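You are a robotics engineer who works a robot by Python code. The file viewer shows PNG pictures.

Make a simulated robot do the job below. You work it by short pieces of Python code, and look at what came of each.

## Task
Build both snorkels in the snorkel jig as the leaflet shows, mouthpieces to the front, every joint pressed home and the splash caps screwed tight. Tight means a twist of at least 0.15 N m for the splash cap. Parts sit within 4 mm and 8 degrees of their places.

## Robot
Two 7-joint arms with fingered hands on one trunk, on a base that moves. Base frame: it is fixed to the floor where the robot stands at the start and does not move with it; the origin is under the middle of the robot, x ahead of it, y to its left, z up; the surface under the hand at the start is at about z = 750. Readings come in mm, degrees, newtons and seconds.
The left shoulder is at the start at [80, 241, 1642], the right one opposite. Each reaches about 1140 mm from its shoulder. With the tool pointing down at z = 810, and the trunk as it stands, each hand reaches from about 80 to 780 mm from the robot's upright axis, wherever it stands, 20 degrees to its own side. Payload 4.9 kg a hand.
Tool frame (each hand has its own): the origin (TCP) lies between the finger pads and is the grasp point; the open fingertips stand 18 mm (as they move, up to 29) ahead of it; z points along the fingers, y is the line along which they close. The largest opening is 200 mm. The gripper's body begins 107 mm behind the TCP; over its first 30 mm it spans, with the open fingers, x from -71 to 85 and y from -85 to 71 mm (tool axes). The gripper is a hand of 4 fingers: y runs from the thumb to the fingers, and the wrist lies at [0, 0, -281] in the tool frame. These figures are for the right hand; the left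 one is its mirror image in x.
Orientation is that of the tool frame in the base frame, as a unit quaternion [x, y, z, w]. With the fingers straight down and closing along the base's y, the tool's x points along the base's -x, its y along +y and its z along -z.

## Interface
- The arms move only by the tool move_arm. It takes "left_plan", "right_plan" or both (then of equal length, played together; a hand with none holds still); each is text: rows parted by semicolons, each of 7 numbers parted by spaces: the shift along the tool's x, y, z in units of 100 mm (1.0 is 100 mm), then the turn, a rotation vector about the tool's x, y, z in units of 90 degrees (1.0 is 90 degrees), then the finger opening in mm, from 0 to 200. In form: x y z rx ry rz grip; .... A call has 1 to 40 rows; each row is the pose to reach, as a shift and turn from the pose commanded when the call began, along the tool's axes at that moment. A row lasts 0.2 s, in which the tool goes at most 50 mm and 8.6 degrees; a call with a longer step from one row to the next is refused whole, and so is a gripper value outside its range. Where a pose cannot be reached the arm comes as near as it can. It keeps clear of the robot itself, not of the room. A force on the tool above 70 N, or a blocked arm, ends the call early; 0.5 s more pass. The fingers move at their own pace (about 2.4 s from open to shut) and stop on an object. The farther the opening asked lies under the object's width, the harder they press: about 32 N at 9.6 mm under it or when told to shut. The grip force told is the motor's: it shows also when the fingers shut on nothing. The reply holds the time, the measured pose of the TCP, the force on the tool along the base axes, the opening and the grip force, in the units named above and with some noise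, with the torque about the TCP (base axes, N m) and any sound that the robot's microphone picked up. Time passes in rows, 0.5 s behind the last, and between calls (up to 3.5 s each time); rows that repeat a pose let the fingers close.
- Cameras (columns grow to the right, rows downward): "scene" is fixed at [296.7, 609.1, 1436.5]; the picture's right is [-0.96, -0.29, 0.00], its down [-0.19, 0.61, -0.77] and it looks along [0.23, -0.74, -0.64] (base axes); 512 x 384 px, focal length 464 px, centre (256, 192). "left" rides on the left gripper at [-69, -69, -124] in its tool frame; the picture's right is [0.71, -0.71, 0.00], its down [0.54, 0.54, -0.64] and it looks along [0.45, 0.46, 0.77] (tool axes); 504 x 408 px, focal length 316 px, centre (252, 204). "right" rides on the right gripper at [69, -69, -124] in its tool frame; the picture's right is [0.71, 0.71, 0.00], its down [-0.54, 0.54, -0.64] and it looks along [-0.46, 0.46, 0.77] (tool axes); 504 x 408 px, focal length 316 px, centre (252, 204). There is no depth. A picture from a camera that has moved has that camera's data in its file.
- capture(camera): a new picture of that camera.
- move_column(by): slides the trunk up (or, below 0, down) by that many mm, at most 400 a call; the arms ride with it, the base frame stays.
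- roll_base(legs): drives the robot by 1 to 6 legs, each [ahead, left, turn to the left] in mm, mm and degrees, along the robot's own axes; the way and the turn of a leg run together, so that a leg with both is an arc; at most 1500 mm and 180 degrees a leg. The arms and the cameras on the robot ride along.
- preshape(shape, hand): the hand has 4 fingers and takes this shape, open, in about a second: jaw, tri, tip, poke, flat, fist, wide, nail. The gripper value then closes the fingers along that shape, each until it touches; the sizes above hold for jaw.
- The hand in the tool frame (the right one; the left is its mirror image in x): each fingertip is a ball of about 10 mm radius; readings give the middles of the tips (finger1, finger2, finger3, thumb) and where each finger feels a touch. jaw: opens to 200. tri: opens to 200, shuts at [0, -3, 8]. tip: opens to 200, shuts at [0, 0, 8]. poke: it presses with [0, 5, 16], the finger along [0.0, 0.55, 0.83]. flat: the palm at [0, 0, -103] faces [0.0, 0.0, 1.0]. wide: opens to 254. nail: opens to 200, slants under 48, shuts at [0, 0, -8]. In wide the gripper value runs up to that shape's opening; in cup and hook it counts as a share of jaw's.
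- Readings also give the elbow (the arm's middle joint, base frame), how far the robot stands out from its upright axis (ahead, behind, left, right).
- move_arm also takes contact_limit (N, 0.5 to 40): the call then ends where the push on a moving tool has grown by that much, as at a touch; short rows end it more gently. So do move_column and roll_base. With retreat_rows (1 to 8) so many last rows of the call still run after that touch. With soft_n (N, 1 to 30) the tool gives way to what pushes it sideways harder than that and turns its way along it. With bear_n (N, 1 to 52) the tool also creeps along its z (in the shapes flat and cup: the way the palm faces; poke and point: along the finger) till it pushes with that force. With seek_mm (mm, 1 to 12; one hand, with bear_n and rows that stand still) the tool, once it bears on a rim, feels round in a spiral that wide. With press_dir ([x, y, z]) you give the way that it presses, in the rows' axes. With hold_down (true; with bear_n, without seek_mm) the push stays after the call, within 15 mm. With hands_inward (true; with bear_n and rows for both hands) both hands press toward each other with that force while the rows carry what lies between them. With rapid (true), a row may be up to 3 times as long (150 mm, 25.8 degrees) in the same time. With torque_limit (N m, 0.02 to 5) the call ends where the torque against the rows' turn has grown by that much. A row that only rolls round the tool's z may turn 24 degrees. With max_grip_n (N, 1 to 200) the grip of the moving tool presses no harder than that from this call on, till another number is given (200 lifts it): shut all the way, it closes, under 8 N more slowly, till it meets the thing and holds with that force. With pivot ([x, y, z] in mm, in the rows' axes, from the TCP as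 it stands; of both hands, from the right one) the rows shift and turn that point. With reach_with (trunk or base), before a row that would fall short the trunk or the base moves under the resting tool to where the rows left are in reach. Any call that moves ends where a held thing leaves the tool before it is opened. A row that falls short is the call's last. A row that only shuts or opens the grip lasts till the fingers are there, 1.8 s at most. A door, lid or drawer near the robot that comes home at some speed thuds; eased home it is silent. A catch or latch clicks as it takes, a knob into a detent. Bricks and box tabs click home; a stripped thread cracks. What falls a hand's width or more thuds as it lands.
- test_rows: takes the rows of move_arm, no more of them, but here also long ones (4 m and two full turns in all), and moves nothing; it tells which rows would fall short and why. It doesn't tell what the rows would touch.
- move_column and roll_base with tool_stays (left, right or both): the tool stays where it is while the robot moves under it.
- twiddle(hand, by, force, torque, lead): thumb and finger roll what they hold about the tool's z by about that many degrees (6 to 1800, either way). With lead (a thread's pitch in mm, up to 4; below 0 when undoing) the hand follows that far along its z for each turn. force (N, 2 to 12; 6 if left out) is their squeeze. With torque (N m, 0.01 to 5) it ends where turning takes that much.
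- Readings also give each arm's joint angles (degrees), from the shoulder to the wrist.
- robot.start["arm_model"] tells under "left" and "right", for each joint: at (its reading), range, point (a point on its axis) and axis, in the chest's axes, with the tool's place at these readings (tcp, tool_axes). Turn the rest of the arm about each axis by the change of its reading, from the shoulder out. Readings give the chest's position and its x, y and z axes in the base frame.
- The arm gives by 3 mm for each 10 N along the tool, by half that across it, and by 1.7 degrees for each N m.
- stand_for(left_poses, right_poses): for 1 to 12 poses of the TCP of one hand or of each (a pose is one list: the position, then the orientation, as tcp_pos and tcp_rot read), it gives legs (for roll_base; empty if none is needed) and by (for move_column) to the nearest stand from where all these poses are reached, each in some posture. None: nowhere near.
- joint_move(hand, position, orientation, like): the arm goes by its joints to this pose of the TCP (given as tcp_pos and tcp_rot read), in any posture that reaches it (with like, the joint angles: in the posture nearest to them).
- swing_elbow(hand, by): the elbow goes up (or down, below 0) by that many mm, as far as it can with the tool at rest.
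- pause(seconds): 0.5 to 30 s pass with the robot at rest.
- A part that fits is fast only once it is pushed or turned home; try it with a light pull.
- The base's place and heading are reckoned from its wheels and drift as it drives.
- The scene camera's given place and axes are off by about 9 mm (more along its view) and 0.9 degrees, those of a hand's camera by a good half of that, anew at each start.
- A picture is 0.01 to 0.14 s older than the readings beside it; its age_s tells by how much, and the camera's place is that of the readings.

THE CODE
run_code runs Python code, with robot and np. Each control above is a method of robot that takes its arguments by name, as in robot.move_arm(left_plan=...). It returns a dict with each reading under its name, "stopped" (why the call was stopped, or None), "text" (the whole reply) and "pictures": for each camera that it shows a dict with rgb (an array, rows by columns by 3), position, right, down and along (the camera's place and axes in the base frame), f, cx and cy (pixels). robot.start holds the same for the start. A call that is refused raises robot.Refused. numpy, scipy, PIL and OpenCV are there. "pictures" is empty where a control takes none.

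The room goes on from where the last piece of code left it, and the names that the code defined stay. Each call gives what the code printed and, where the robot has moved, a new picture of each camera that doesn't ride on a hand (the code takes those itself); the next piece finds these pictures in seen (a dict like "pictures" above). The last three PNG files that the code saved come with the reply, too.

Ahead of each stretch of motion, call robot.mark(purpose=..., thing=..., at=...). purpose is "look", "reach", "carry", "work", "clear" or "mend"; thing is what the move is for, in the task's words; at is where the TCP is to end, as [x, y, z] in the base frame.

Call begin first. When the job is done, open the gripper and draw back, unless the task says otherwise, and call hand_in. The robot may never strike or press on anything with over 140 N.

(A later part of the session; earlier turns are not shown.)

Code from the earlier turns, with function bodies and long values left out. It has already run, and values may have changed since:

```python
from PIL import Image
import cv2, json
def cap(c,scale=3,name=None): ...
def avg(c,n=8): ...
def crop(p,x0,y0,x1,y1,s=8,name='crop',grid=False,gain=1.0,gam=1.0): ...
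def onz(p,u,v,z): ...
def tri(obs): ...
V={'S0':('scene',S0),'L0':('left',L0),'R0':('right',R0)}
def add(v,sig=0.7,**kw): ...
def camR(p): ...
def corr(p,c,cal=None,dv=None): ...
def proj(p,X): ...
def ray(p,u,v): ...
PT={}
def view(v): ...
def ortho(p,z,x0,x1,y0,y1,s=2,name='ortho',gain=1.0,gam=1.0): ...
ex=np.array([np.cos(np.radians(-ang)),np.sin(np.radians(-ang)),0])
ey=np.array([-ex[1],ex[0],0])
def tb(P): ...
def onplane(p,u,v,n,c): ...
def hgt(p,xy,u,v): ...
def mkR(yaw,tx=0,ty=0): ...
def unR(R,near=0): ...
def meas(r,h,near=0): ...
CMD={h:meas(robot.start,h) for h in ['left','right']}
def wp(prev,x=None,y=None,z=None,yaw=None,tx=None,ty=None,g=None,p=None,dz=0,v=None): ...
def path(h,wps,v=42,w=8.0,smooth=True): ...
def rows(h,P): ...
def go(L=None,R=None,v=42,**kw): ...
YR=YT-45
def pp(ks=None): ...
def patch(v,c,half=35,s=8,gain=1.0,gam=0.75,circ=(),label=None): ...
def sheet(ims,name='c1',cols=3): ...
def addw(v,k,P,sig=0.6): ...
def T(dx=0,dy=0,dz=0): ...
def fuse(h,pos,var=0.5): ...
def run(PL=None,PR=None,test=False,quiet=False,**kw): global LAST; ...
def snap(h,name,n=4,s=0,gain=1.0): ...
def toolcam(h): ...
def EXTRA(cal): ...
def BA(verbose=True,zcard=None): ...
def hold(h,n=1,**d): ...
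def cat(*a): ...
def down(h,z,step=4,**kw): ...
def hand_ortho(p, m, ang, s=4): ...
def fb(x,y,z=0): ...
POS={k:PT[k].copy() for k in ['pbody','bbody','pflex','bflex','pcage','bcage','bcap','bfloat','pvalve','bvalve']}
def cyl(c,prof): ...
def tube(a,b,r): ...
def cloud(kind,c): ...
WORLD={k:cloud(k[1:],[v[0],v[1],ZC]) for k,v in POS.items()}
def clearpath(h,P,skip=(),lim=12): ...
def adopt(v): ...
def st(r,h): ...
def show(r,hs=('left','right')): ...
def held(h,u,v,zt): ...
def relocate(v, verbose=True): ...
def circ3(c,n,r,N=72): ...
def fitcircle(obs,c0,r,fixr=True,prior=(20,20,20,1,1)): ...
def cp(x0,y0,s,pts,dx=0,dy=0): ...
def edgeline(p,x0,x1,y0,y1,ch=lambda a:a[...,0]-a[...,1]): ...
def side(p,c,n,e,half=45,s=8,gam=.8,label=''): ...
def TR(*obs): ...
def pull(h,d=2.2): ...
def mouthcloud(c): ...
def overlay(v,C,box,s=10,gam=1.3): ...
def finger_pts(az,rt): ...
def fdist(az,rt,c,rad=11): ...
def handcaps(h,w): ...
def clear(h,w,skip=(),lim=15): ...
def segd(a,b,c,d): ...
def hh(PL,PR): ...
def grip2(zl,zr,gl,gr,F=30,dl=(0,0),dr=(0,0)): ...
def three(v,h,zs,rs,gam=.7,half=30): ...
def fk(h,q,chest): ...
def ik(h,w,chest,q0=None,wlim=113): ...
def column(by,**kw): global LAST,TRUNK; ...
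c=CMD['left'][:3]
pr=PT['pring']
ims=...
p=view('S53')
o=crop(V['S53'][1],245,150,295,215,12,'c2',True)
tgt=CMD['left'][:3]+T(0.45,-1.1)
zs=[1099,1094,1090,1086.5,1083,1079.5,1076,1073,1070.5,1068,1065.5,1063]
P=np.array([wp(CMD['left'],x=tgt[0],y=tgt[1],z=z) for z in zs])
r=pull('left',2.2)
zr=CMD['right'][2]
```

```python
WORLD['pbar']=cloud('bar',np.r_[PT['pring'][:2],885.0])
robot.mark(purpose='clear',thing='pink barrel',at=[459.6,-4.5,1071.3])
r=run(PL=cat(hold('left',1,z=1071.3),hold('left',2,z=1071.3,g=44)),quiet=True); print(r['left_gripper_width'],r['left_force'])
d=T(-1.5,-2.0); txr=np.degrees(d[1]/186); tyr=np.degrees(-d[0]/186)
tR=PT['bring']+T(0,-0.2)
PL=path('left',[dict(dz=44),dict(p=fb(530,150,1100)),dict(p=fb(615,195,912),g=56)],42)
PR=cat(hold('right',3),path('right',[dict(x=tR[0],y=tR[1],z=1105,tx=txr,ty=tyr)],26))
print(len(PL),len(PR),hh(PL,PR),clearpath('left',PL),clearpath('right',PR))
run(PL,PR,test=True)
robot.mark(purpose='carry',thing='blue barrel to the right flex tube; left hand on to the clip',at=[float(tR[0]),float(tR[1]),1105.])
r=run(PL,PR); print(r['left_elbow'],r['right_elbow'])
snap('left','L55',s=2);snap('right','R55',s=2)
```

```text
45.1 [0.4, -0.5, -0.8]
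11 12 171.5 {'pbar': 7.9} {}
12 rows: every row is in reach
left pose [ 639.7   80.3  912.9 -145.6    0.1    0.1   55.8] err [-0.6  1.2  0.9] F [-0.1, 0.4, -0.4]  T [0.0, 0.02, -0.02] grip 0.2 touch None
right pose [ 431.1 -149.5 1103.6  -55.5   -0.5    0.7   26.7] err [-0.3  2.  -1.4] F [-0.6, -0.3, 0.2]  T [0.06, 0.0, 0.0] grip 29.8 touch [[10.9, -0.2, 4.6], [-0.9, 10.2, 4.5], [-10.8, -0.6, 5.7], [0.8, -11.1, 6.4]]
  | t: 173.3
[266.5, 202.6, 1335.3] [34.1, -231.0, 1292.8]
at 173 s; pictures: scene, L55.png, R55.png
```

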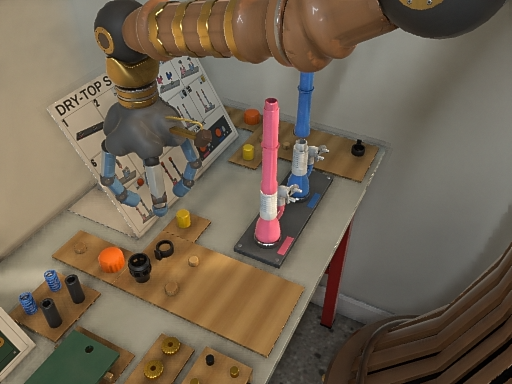

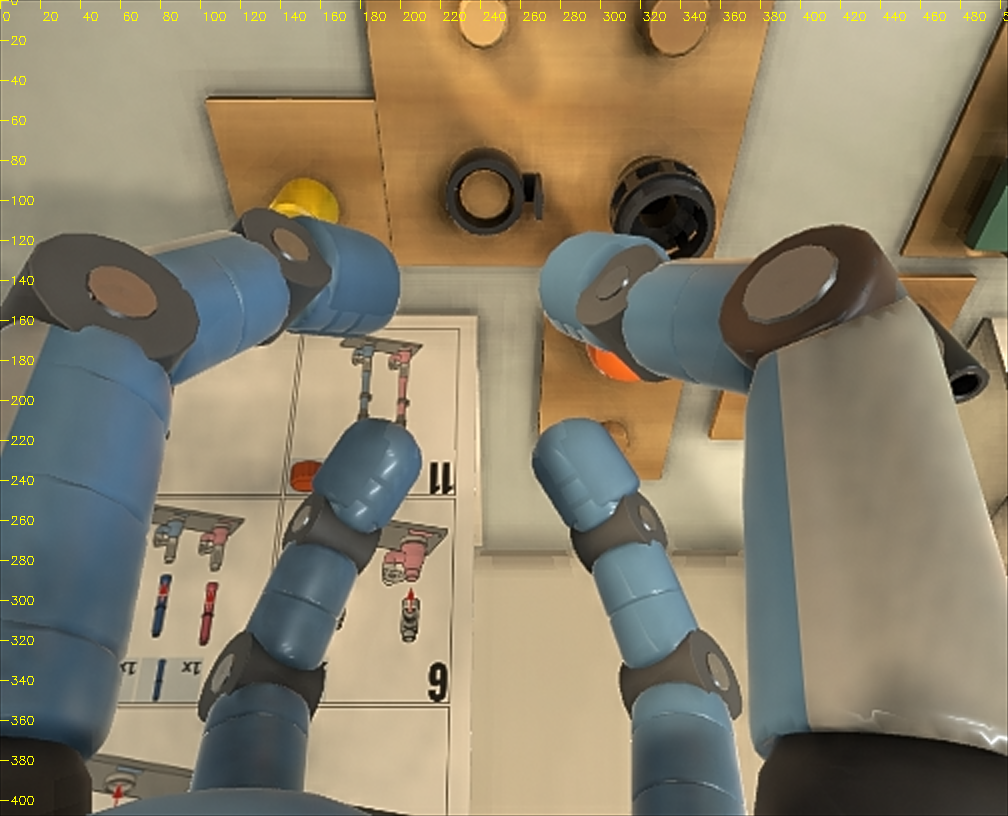

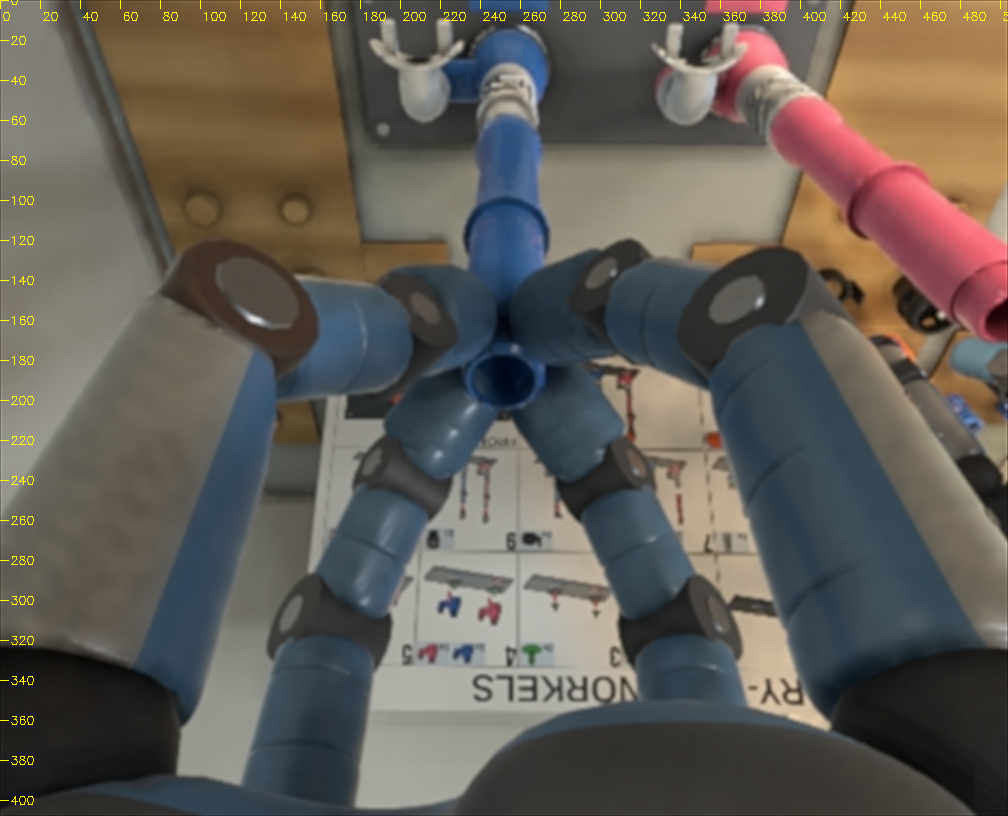

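```python
c=CMD['right'][:3]; pr=PT['bring']; print(CMD['right'],tb(c),tb(pr))
snap('scene','S55',8)
ims=[patch('R55',np.r_[pr[:2],887],30,8,circ=[11,15],gam=.8,label='flex shoulder'),
     patch('R55',np.r_[pr[:2],c[2]-186],30,8,circ=[15.2],gam=.7,label='bar bottom'),
     patch('R55',np.r_[pr[:2],772],30,8,circ=[25],gam=.7,label='ring'),
     patch('L55',fb(617,195,769),40,6,circ=[14,17.5],gam=.5,label='clip'),
     patch('L55',fb(618,266.7,802),40,6,circ=[14,20],gam=.5,label='cage')]
sheet(ims,'c1',3)
p=view('S55'); o=crop(V['S55'][1],278,110,328,175,12,'c2',True)
for z in [902.5,887,c[2]-186]:
    uv=proj(p,np.r_[pr[:2],z]); cv2.circle(o,(int((uv[0]-278)*12),int((uv[1]-110)*12)),3,(0,255,0),-1)
Image.fromarray(o).save('c2.png')
```

```text
[ 431.1 -150.2 1104.3  -55.5   -0.5    0.6   10. ] [ 451.3  -68.8 1104.3] [451.8 -69.7 772.2]
at 173 s; pictures: c1.png, c2.png
```

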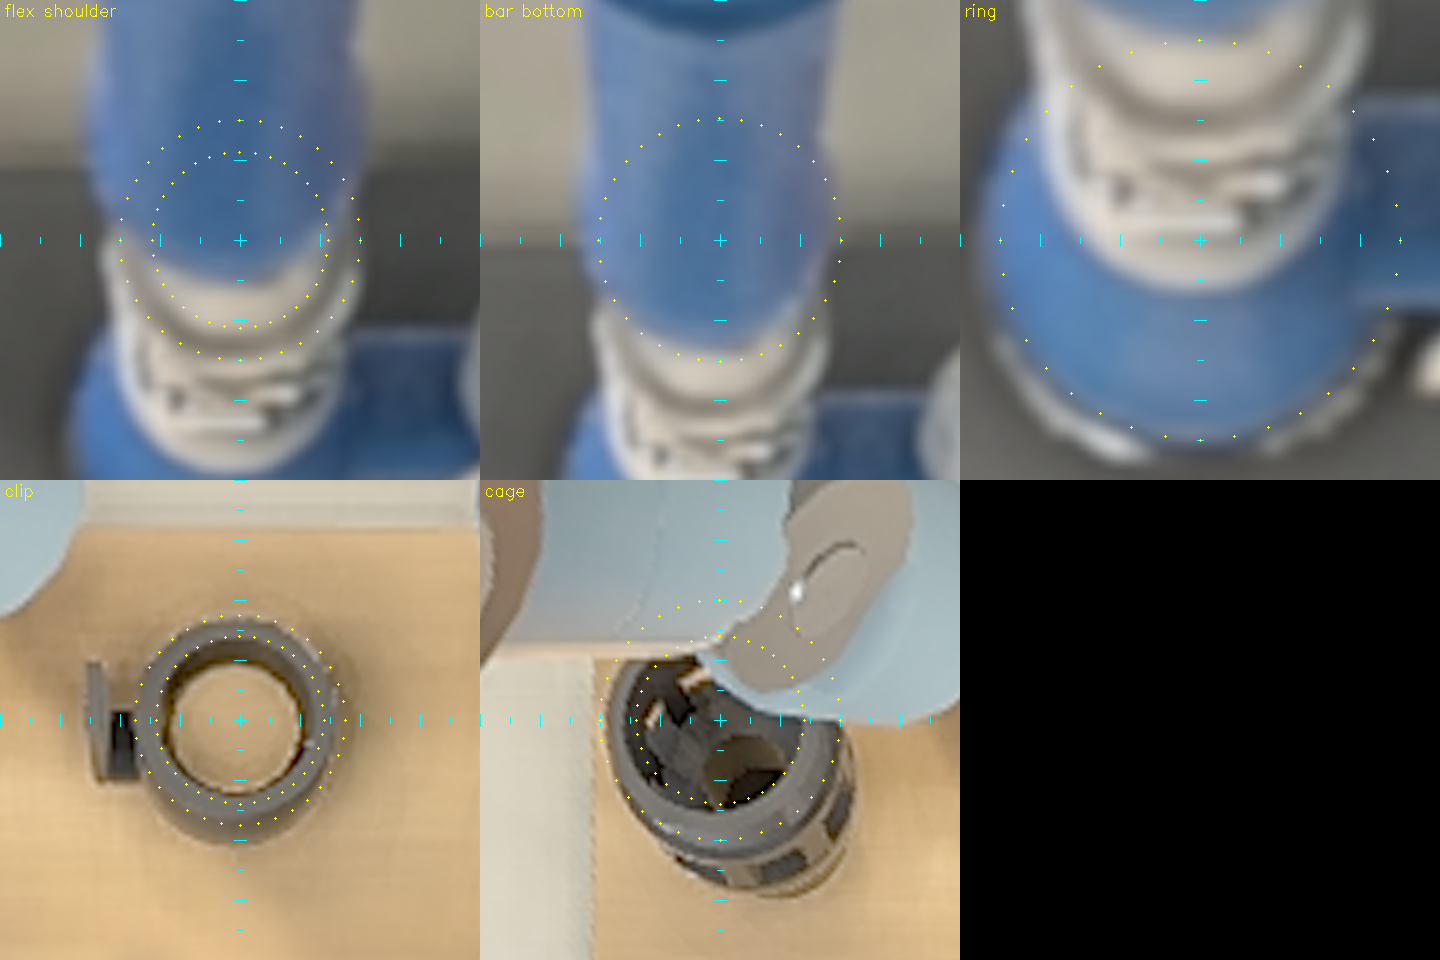

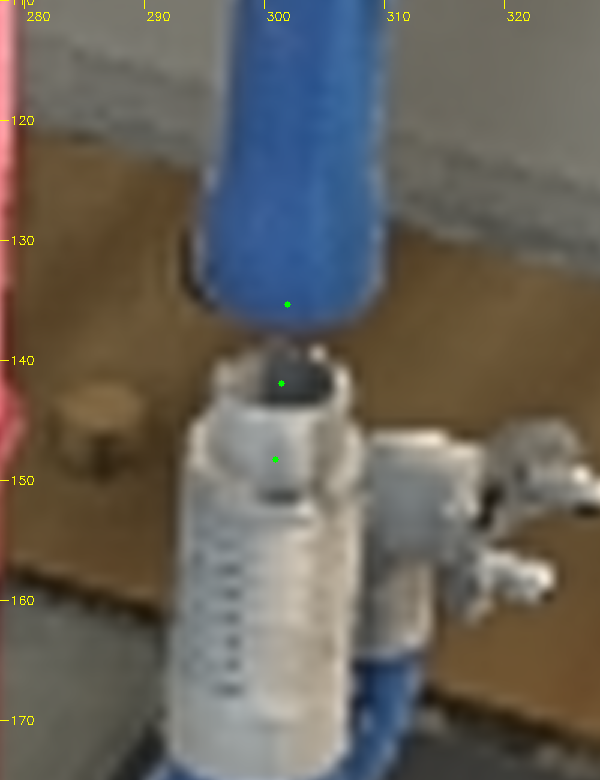

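```python
tgt=CMD['right'][:3]+T(-0.2,-0.5)
robot.mark(purpose='work',thing='blue barrel onto the flex tube',at=[float(tgt[0]),float(tgt[1]),1071.])
zs=[1099,1094,1090,1086.5,1083,1079.5,1076,1073,1070.5,1068,1065.5,1063,1060.5]
P=np.array([wp(CMD['right'],x=tgt[0],y=tgt[1],z=z) for z in zs])
r=run(PR=P,contact_limit=12); print(r['stopped'],CMD['right'])
snap('right','R56',s=2)
```

```text
right pose [ 432.2 -150.7 1070.3  -55.5   -0.6    0.6   27.2] err [ 1.4 -0.   9.8] F [0.0, -0.7, 0.9]  T [-0.05, -0.02, 0.03] grip 29.7 touch [[10.6, 0.3, 4.9], [-0.6, 9.8, 5.2], [-10.8, -1.5, 5.8], [0.8, -11.2, 6.1]]
  | t: 176.4 | heard: snap | stopped in row 13 (right hand): the force on the tool changed by as much as was asked; the commanded pose now lies on the row's line, as far along as the tool got
stopped in row 13 (right hand): the force on the tool changed by as much as was asked; the commanded pose now lies on the row's line, as far along as the tool got [ 432.2 -150.7 1070.3  -55.5   -0.5    0.6   10. ]
at 176 s; pictures: scene, R56.png
```

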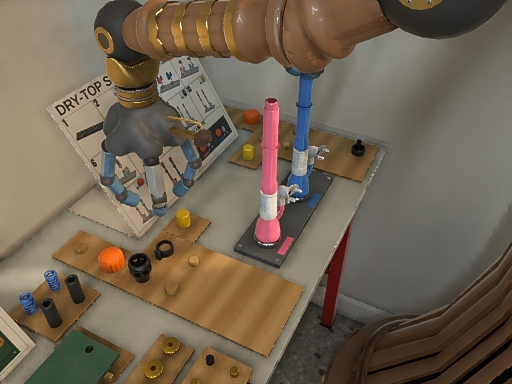

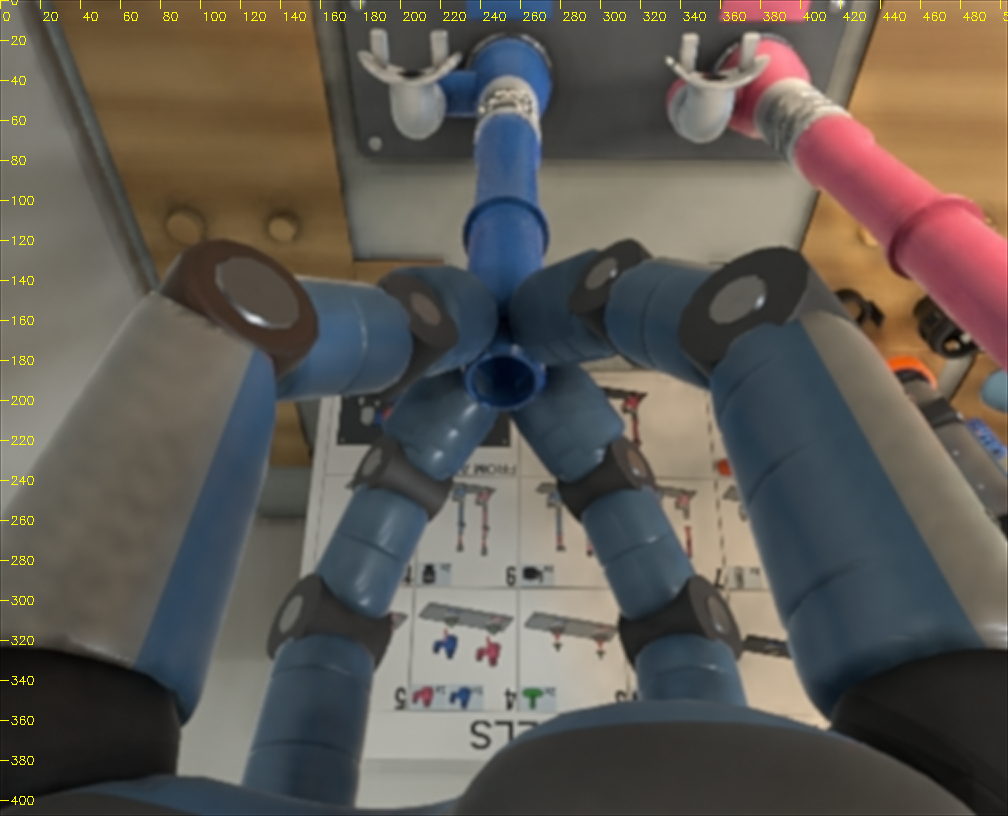

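```python
robot.mark(purpose='work',thing='light pull on the blue barrel',at=[432.2,-150.7,1072.5])
r=pull('right',2.2); print(CMD['right'])
print(list(V.keys()))
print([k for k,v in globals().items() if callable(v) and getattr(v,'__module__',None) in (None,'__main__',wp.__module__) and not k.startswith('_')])
import glob,os; print(sorted(glob.glob('*.png'),key=os.path.getmtime))
```

```text
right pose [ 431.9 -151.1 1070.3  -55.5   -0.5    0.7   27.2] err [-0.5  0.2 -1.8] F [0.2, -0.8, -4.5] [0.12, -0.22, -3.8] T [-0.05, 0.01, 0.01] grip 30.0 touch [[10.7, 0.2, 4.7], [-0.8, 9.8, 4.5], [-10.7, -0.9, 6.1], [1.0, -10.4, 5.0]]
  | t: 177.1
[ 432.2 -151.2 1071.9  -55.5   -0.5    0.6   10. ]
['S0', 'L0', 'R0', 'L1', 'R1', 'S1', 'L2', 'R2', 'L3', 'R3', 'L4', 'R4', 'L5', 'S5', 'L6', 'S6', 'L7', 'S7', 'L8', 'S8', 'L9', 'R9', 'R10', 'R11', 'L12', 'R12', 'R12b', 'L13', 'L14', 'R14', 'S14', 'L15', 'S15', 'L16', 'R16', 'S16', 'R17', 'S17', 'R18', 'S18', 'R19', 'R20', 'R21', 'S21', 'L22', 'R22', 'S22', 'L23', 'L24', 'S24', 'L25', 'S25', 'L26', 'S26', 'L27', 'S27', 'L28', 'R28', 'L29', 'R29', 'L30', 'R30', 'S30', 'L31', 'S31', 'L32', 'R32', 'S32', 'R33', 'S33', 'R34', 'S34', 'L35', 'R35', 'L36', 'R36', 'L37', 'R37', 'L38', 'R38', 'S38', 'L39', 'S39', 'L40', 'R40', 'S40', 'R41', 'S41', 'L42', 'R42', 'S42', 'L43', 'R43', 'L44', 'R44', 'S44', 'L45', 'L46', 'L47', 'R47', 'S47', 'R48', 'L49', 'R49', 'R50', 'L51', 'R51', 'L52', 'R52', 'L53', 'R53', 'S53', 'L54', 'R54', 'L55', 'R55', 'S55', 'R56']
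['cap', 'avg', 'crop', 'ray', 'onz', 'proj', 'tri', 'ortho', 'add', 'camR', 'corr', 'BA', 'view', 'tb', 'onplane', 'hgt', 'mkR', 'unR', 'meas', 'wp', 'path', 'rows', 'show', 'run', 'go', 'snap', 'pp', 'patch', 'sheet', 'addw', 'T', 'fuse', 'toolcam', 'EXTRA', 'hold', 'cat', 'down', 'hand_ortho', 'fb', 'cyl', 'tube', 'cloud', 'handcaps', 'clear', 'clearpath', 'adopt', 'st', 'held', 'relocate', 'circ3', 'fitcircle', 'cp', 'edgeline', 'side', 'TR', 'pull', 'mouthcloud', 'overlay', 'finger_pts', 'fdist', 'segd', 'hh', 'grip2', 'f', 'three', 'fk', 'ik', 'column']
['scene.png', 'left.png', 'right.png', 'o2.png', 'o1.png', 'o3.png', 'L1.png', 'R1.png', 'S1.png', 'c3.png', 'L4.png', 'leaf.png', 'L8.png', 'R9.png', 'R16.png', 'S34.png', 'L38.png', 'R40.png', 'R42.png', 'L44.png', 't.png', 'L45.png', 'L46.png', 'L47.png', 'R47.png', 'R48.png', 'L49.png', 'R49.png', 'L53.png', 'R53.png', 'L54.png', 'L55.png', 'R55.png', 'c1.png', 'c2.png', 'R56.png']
at 177 s; pictures: scene
```

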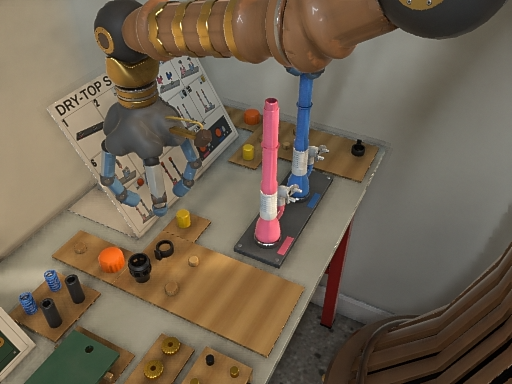

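```python
def leafrect(v,y0=200,y1=-235,s0=0,s1=300,sc=3):
    p=view(v); ys=np.arange(y0,y1,-1/sc); ss=np.arange(s1,s0,-1/sc)
    u=np.array([150,0,257.]);u/=np.linalg.norm(u)
    S,Y=np.meshgrid(ss,ys,indexing='ij'); X=(686+S*u[0])[...,None]*ex+Y[...,None]*ey+(753+S*u[2])[...,None]*np.array([0,0,1.])
    uv=(proj(p,X)-.5).astype(np.float32)
    return np.clip(cv2.remap(p['rgb'].astype(np.float32),uv[...,0],uv[...,1],cv2.INTER_CUBIC),0,255).astype(np.uint8)
ims=[]
for v in ['L1','R1','L2','R2','L3','R3','L4','R4','R49','L55','R55','L53']:
    o=np.ascontiguousarray(leafrect(v,sc=1.1)); cv2.putText(o,v,(4,16),0,.6,(255,0,0),2); ims.append(o)
sheet(ims,'c1',3)
```

```text
at 177 s; pictures: c1.png
```

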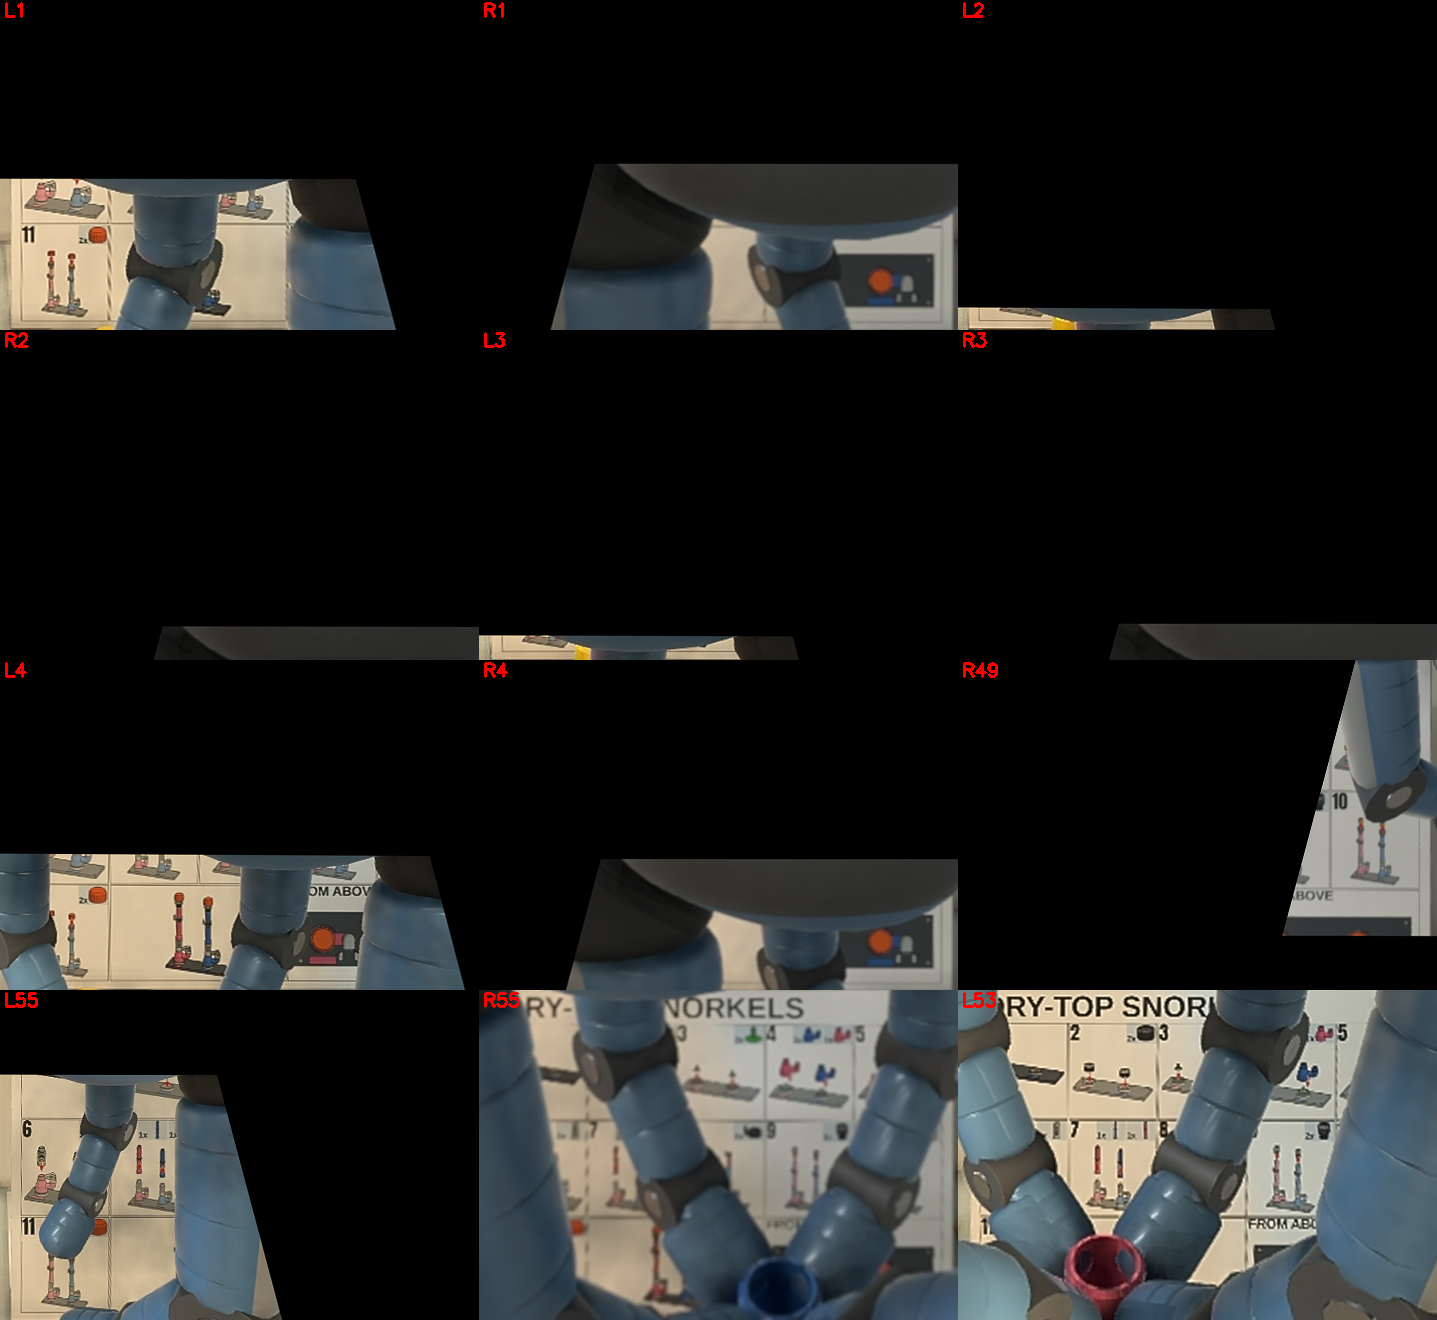

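View leaf.png

```text
The path leaf.png is not an absolute path, it should start with `/`. Maybe you meant /leaf.png?
```

```python
ims=[leafrect('R49',-120,-200,45,125,6),leafrect('L55',180,100,5,85,6),leafrect('L4',65,-15,12,92,6),leafrect('L4',-55,-135,10,90,6),leafrect('R49',-120,-160,75,115,12),leafrect('L4',50,10,45,85,12)]
sheet(ims,'c1',3)
```

```text
at 177 s; pictures: c1.png
```

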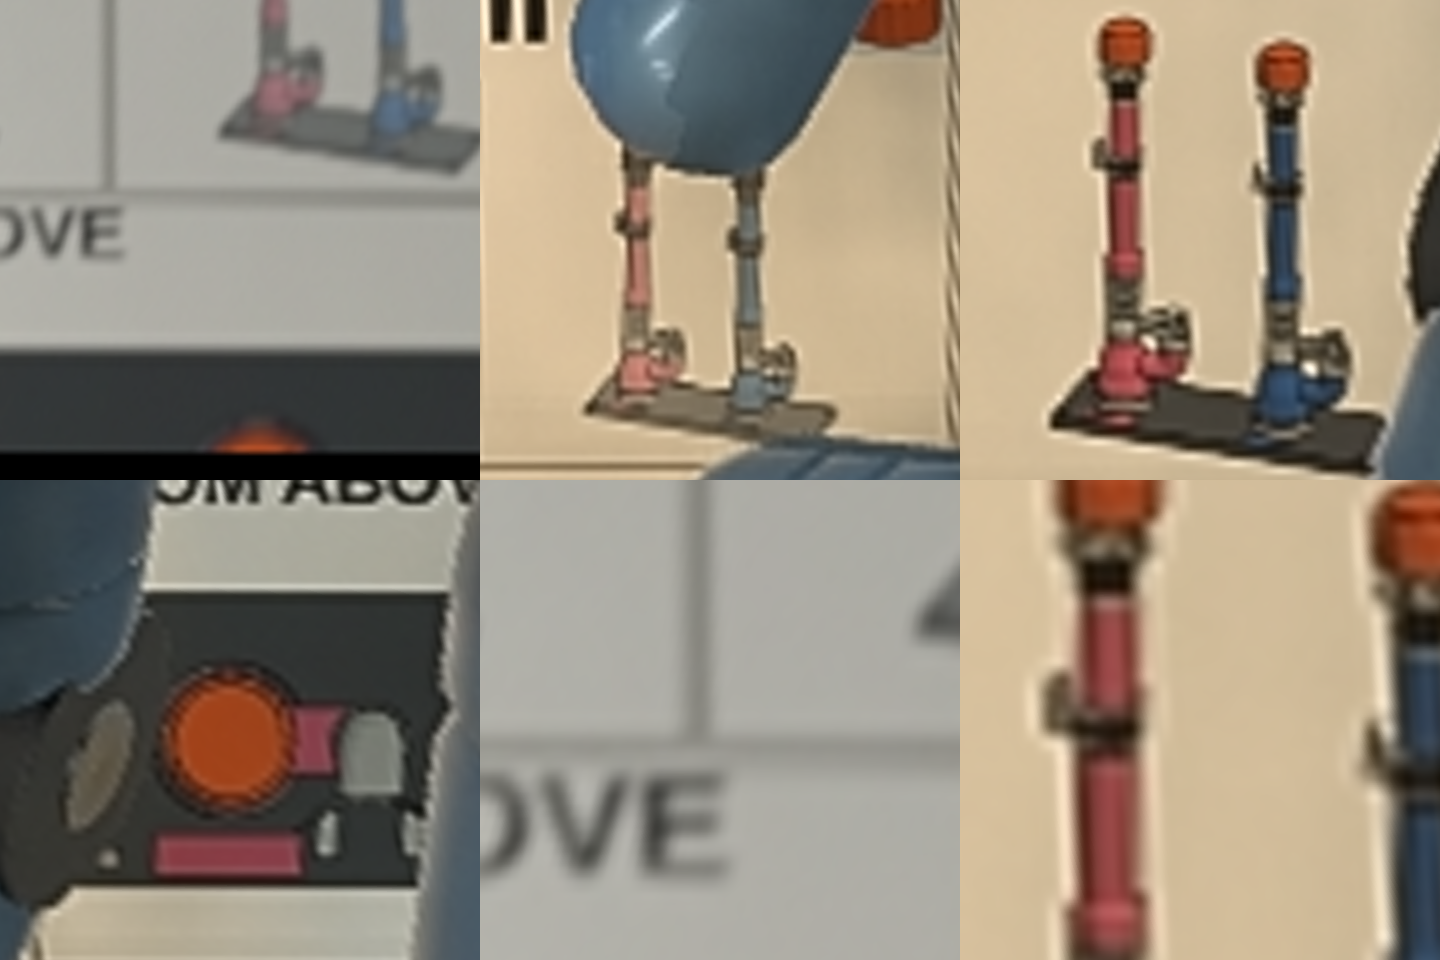

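```python
WORLD['bbar']=cloud('bar',np.r_[PT['bring'][:2],885.0])
robot.mark(purpose='clear',thing='blue barrel',at=[432.2,-151.,1070.3])
r=run(PR=cat(hold('right',1,z=1070.3),hold('right',2,z=1070.3,g=44)),quiet=True); print(r['right_gripper_width'],r['right_force'])
hc=fb(382.4,-293,895)
PR=path('right',[dict(dz=44,yaw=YR-8),dict(p=fb(420,-190,1110),yaw=YR-35,tx=0,ty=0),dict(p=fb(390,-275,1010),yaw=YR-65),dict(p=hc,yaw=YR-90,g=56)],42)
print(len(PR),clearpath('right',PR,lim=25))
for z in [820,774]: print(z,clear('right',wp(PR[-1],z=z),lim=25),clear('left',wp(CMD['left'],p=fb(617,195.5,z)),lim=25))
run(PR=PR,test=True)
```

```text
44.1 [0.0, 0.2, -0.2]
14 {'bbar': 8.0}
820 {} {'pcage': 21.2}
774 {'bclip': 7.7} {'pcage': 17.0, 'pcap': 4.6, 'pclip': 8.6}
14 rows: every row is in reach
at 179 s; pictures: scene
```

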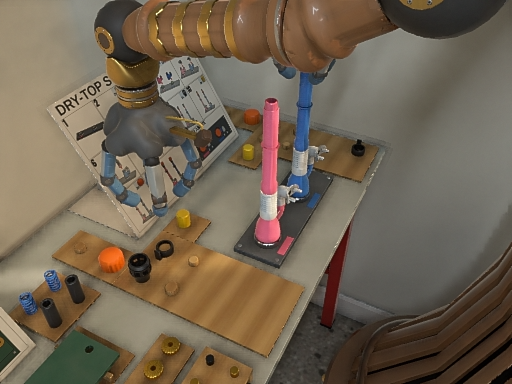

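```python
robot.mark(purpose='reach',thing='the two clip rings',at=[float(hc[0]),float(hc[1]),820.])
r=run(PR=PR); print(r['right_elbow'],r['right_joint angles'])
snap('right','R57a')
r=column(-75); print(r['left_elbow'],r['right_elbow'])
snap('left','L57',s=2);snap('right','R57',s=2,gain=1.3)
```

```text
right pose [ 322.2 -359.   893.2 -145.4    0.2    0.1   55. ] err [-0.1 -1.  -1.8] F [0.3, 0.7, -0.5]  T [0.0, 0.0, 0.0] grip 0.1 touch None
  | t: 182.2
[-43.4, -213.3, 1314.6] [15.1, -21.7, 6.5, 98.2, 2.7, -76.6, 33.8]
left pose [ 638.3   79.1  837.5 -145.6    0.1    0.1   55.8] err [-1.3 -0.9 -0.4] F [0.0, -0.7, -1.1]  T [-0.01, 0.01, -0.01] grip 0.2 touch None
right pose [ 320.5 -358.3  819.1 -145.4    0.1    0.    55.1] err [-1.3  0.8  0.9] F [0.2, 0.5, 0.2]  T [0.02, 0.0, 0.01] grip 0.0 touch None
  | t: 183.7
chest [3.1, -1.3, 1666.2] TRUNK 25.0
[266.3, 202.5, 1258.1] [-49.2, -213.6, 1234.9]
at 184 s; pictures: scene, L57.png, R57.png
```

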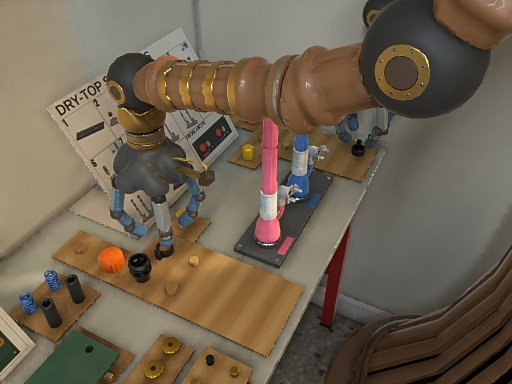

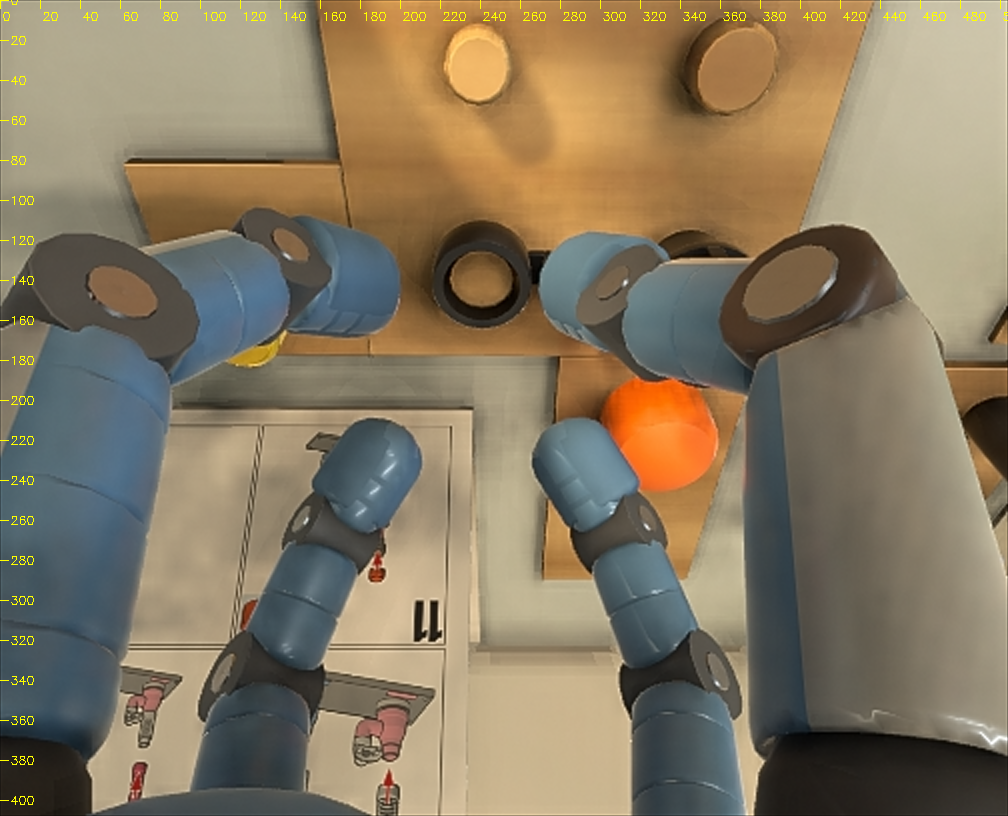

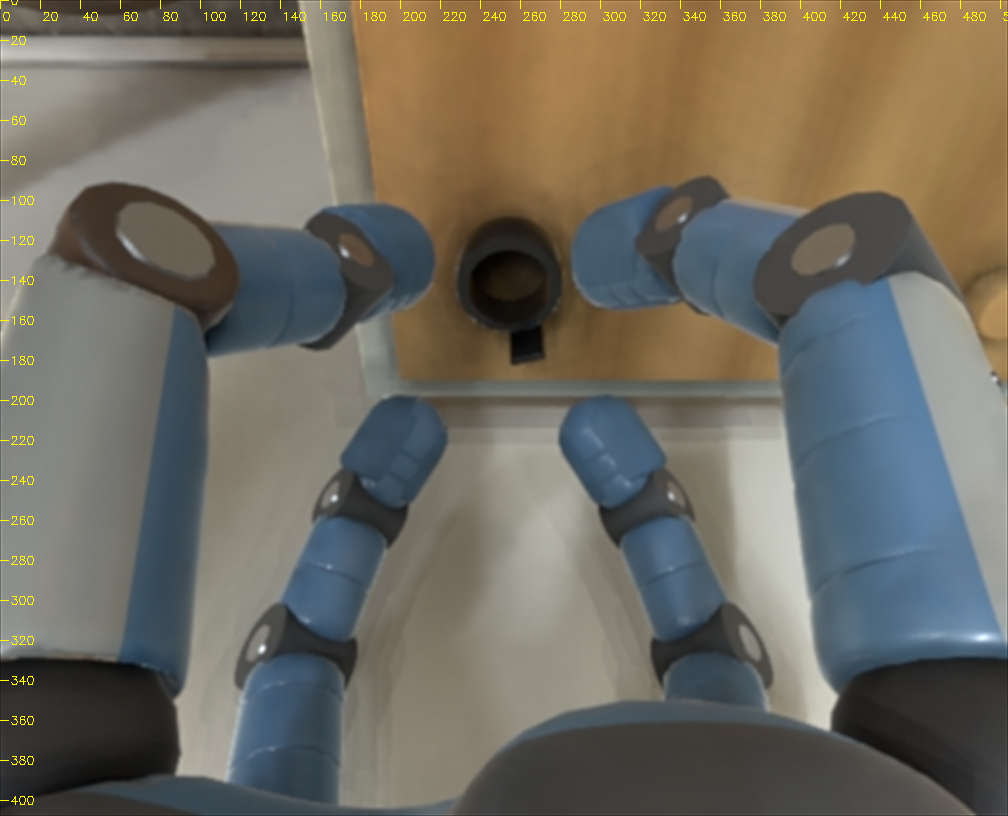

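```python
print(tb(CMD['left'][:3]),tb(CMD['right'][:3]))
ims=[patch('L55',fb(617,195.5,769),35,7,circ=[13.5,17],gam=.45),patch('L57',fb(617,195.5,769),35,7,circ=[13.5,17],gam=.45),patch('L55',fb(617,195.5,780),35,7,circ=[13.5,17],gam=.45,label='L55 z780'),
     patch('R57a',fb(382.4,-295,769),35,7,circ=[13.5,17],gam=.4),patch('R57',fb(382.4,-295,769),35,7,circ=[13.5,17],gam=.4),patch('R57',fb(382.4,-295,780),35,7,circ=[13.5,17],gam=.4,label='R57 z780')]
sheet(ims,'c1',3)
```

```text
[613.2 194.7 837.2] [ 380.5 -293.7  819.4]
at 184 s; pictures: c1.png
```

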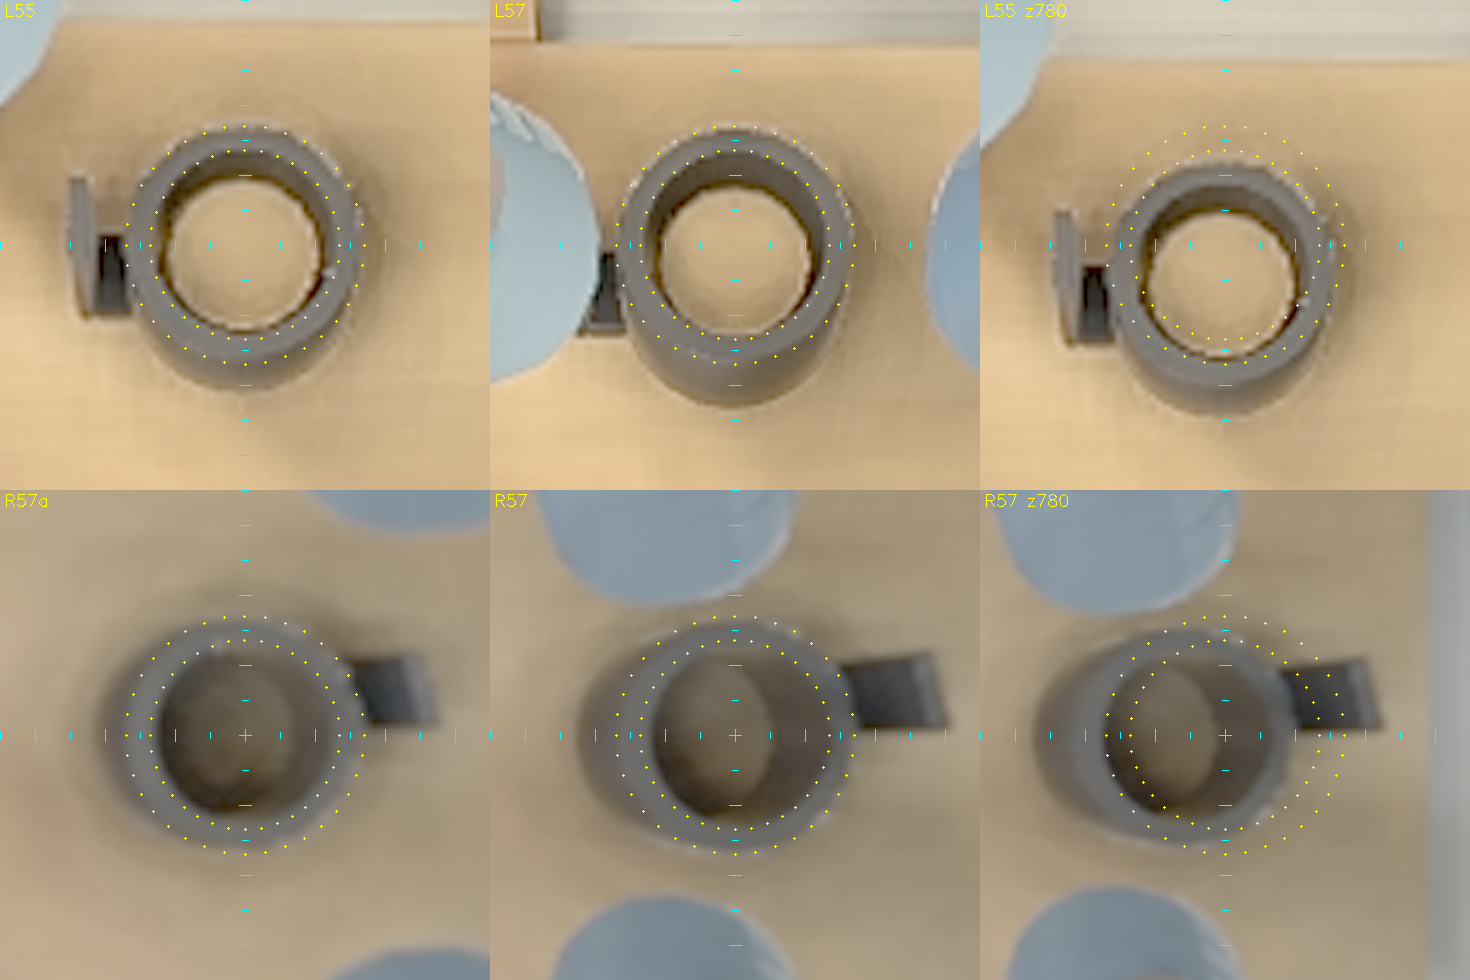

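```python
POS['pclip']=fb(617.0,195.7,769); POS['bclip']=fb(382.6,-295.3,769)
gl=POS['pclip']; gr=POS['bclip']
PL=path('left',[dict(x=gl[0],y=gl[1],z=800,g=48),dict(z=775.5,v=9)],16)
PR=path('right',[dict(x=gr[0],y=gr[1],z=797,g=48,yaw=YR-75.5),dict(z=775.5,v=8)],9)
print(len(PL),len(PR),clearpath('left',PL),clearpath('right',PR))
run(PL,PR,test=True)
robot.mark(purpose='reach',thing='the two clip rings',at=[float(gl[0]),float(gl[1]),773.])
r=run(PL,PR)
snap('left','L58');snap('right','R58')
sheet(three('L58','left',[769,753.4],[[13,16.5],[16.5]],.45,35)+three('R58','right',[769,753.4],[[13,16.5],[16.5]],.4,35),'c1',2)
print(CMD)
```

```text
8 8 {'pclip': 4.5, 'pcap': 9.0} {'bclip': 4.7}
8 rows: every row is in reach
left pose [ 642.7   78.7  776.  -145.6    0.1    0.1   49. ] err [ 0.3 -0.8  0.5] F [0.4, -0.5, 0.6]  T [0.01, -0.02, 0.01] grip 0.1 touch [None, None, None, [3.0, -35.6, 19.4]]
right pose [ 323.5 -359.9  776.9 -130.9    0.    -0.1   48.3] err [1.4 0.4 1.4] F [-0.3, -0.5, 0.2]  T [0.0, -0.01, -0.04] grip 0.1 touch None
  | t: 185.7
{'left': array([ 642.3,   78.7,  775.3, -145.6,    0. ,    0. ,   48. ]), 'right': array([ 322.9, -360.3,  775.8, -131.1,    0. ,    0. ,   48. ])}
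at 186 s; pictures: scene, c1.png
```

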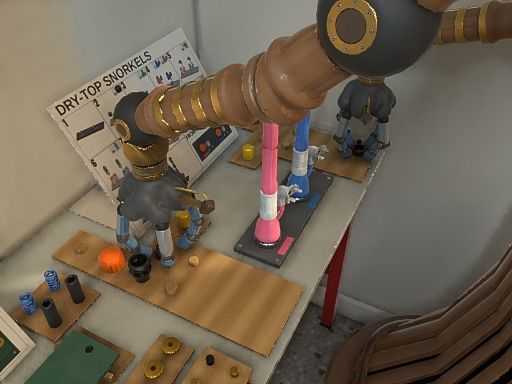

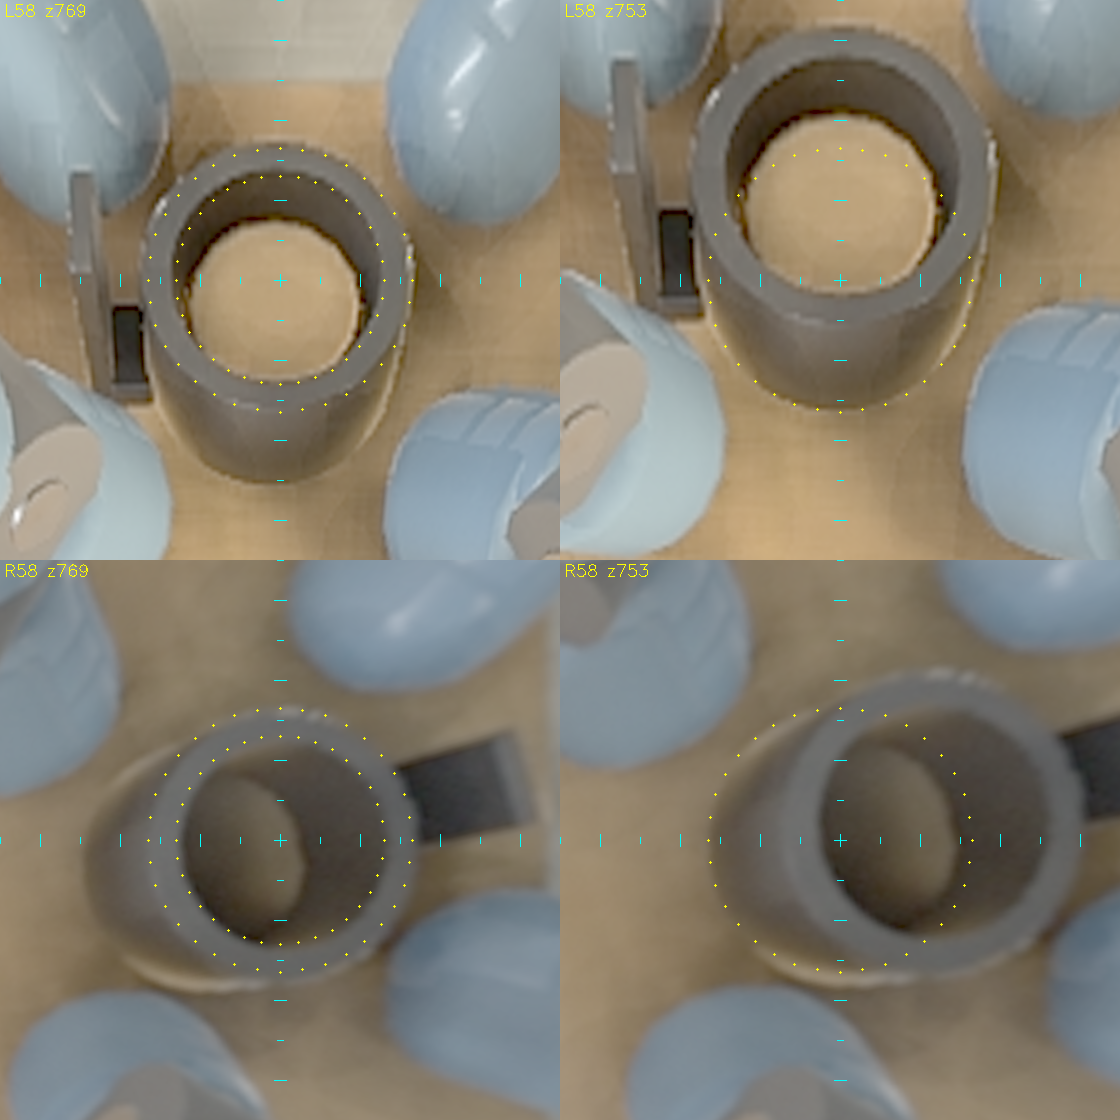

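```python
robot.mark(purpose='reach',thing='the two clip rings',at=[float(gl[0]),float(gl[1]),774.])
r=grip2(774,774,22,22,F=22,dl=(0.2,0.2),dr=(-0.6,-0.3))
st(r,'left');st(r,'right')
snap('left','L59');snap('right','R59')
sheet(three('L59','left',[769,753.4],[[13,16.5],[16.5]],.45,35)+three('R59','right',[769,753.4],[[13,16.5],[16.5]],.4,35),'c1',2)
print(CMD)
```

```text
left pose [ 643.3   80.2  774.4 -145.6    0.1    0.1   30.3] err [0.8 1.4 0.4] F [-0.6, 0.7, 0.7] [-0.17, 0.4, 2.69] T [0.02, 0.01, 0.01] grip 22.0 touch [[-16.8, 1.0, 6.7], [-0.9, 16.1, 6.7], [16.1, -0.6, 6.7], [2.0, -16.5, 8.5]]
right pose [ 322.6 -360.1  773.6 -130.9    0.    -0.1   36.5] err [ 0.4  0.4 -0.4] F [0.2, -0.7, 0.1] [0.23, 0.22, 1.46] T [0.02, -0.03, 0.03] grip 21.8 touch [[16.0, -1.4, 6.0], [-1.0, 15.9, 5.8], [-16.4, 0.7, 4.8], [1.0, -16.9, 5.7]]
  | t: 187.2
   left tips [[-23.0, -0.4, 7.2], [0.1, 22.9, 7.4], [22.9, -0.3, 7.1], [0.3, -23.3, 7.4]] touch [[-16.8, 1.0, 6.7], [-0.9, 16.1, 6.7], [16.1, -0.6, 6.7], [2.0, -16.5, 8.5]]
   right tips [[23.3, 0.1, 6.7], [0.0, 22.5, 5.7], [-23.0, -1.3, 5.1], [0.7, -23.2, 6.0]] touch [[16.0, -1.4, 6.0], [-1.0, 15.9, 5.8], [-16.4, 0.7, 4.8], [1.0, -16.9, 5.7]]
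{'left': array([ 643.1,   79.3,  774.1, -145.6,    0. ,    0. ,   22. ]), 'right': array([ 322.3, -360.4,  774. , -131.1,    0. ,    0. ,   22. ])}
at 187 s; pictures: scene, c1.png
```

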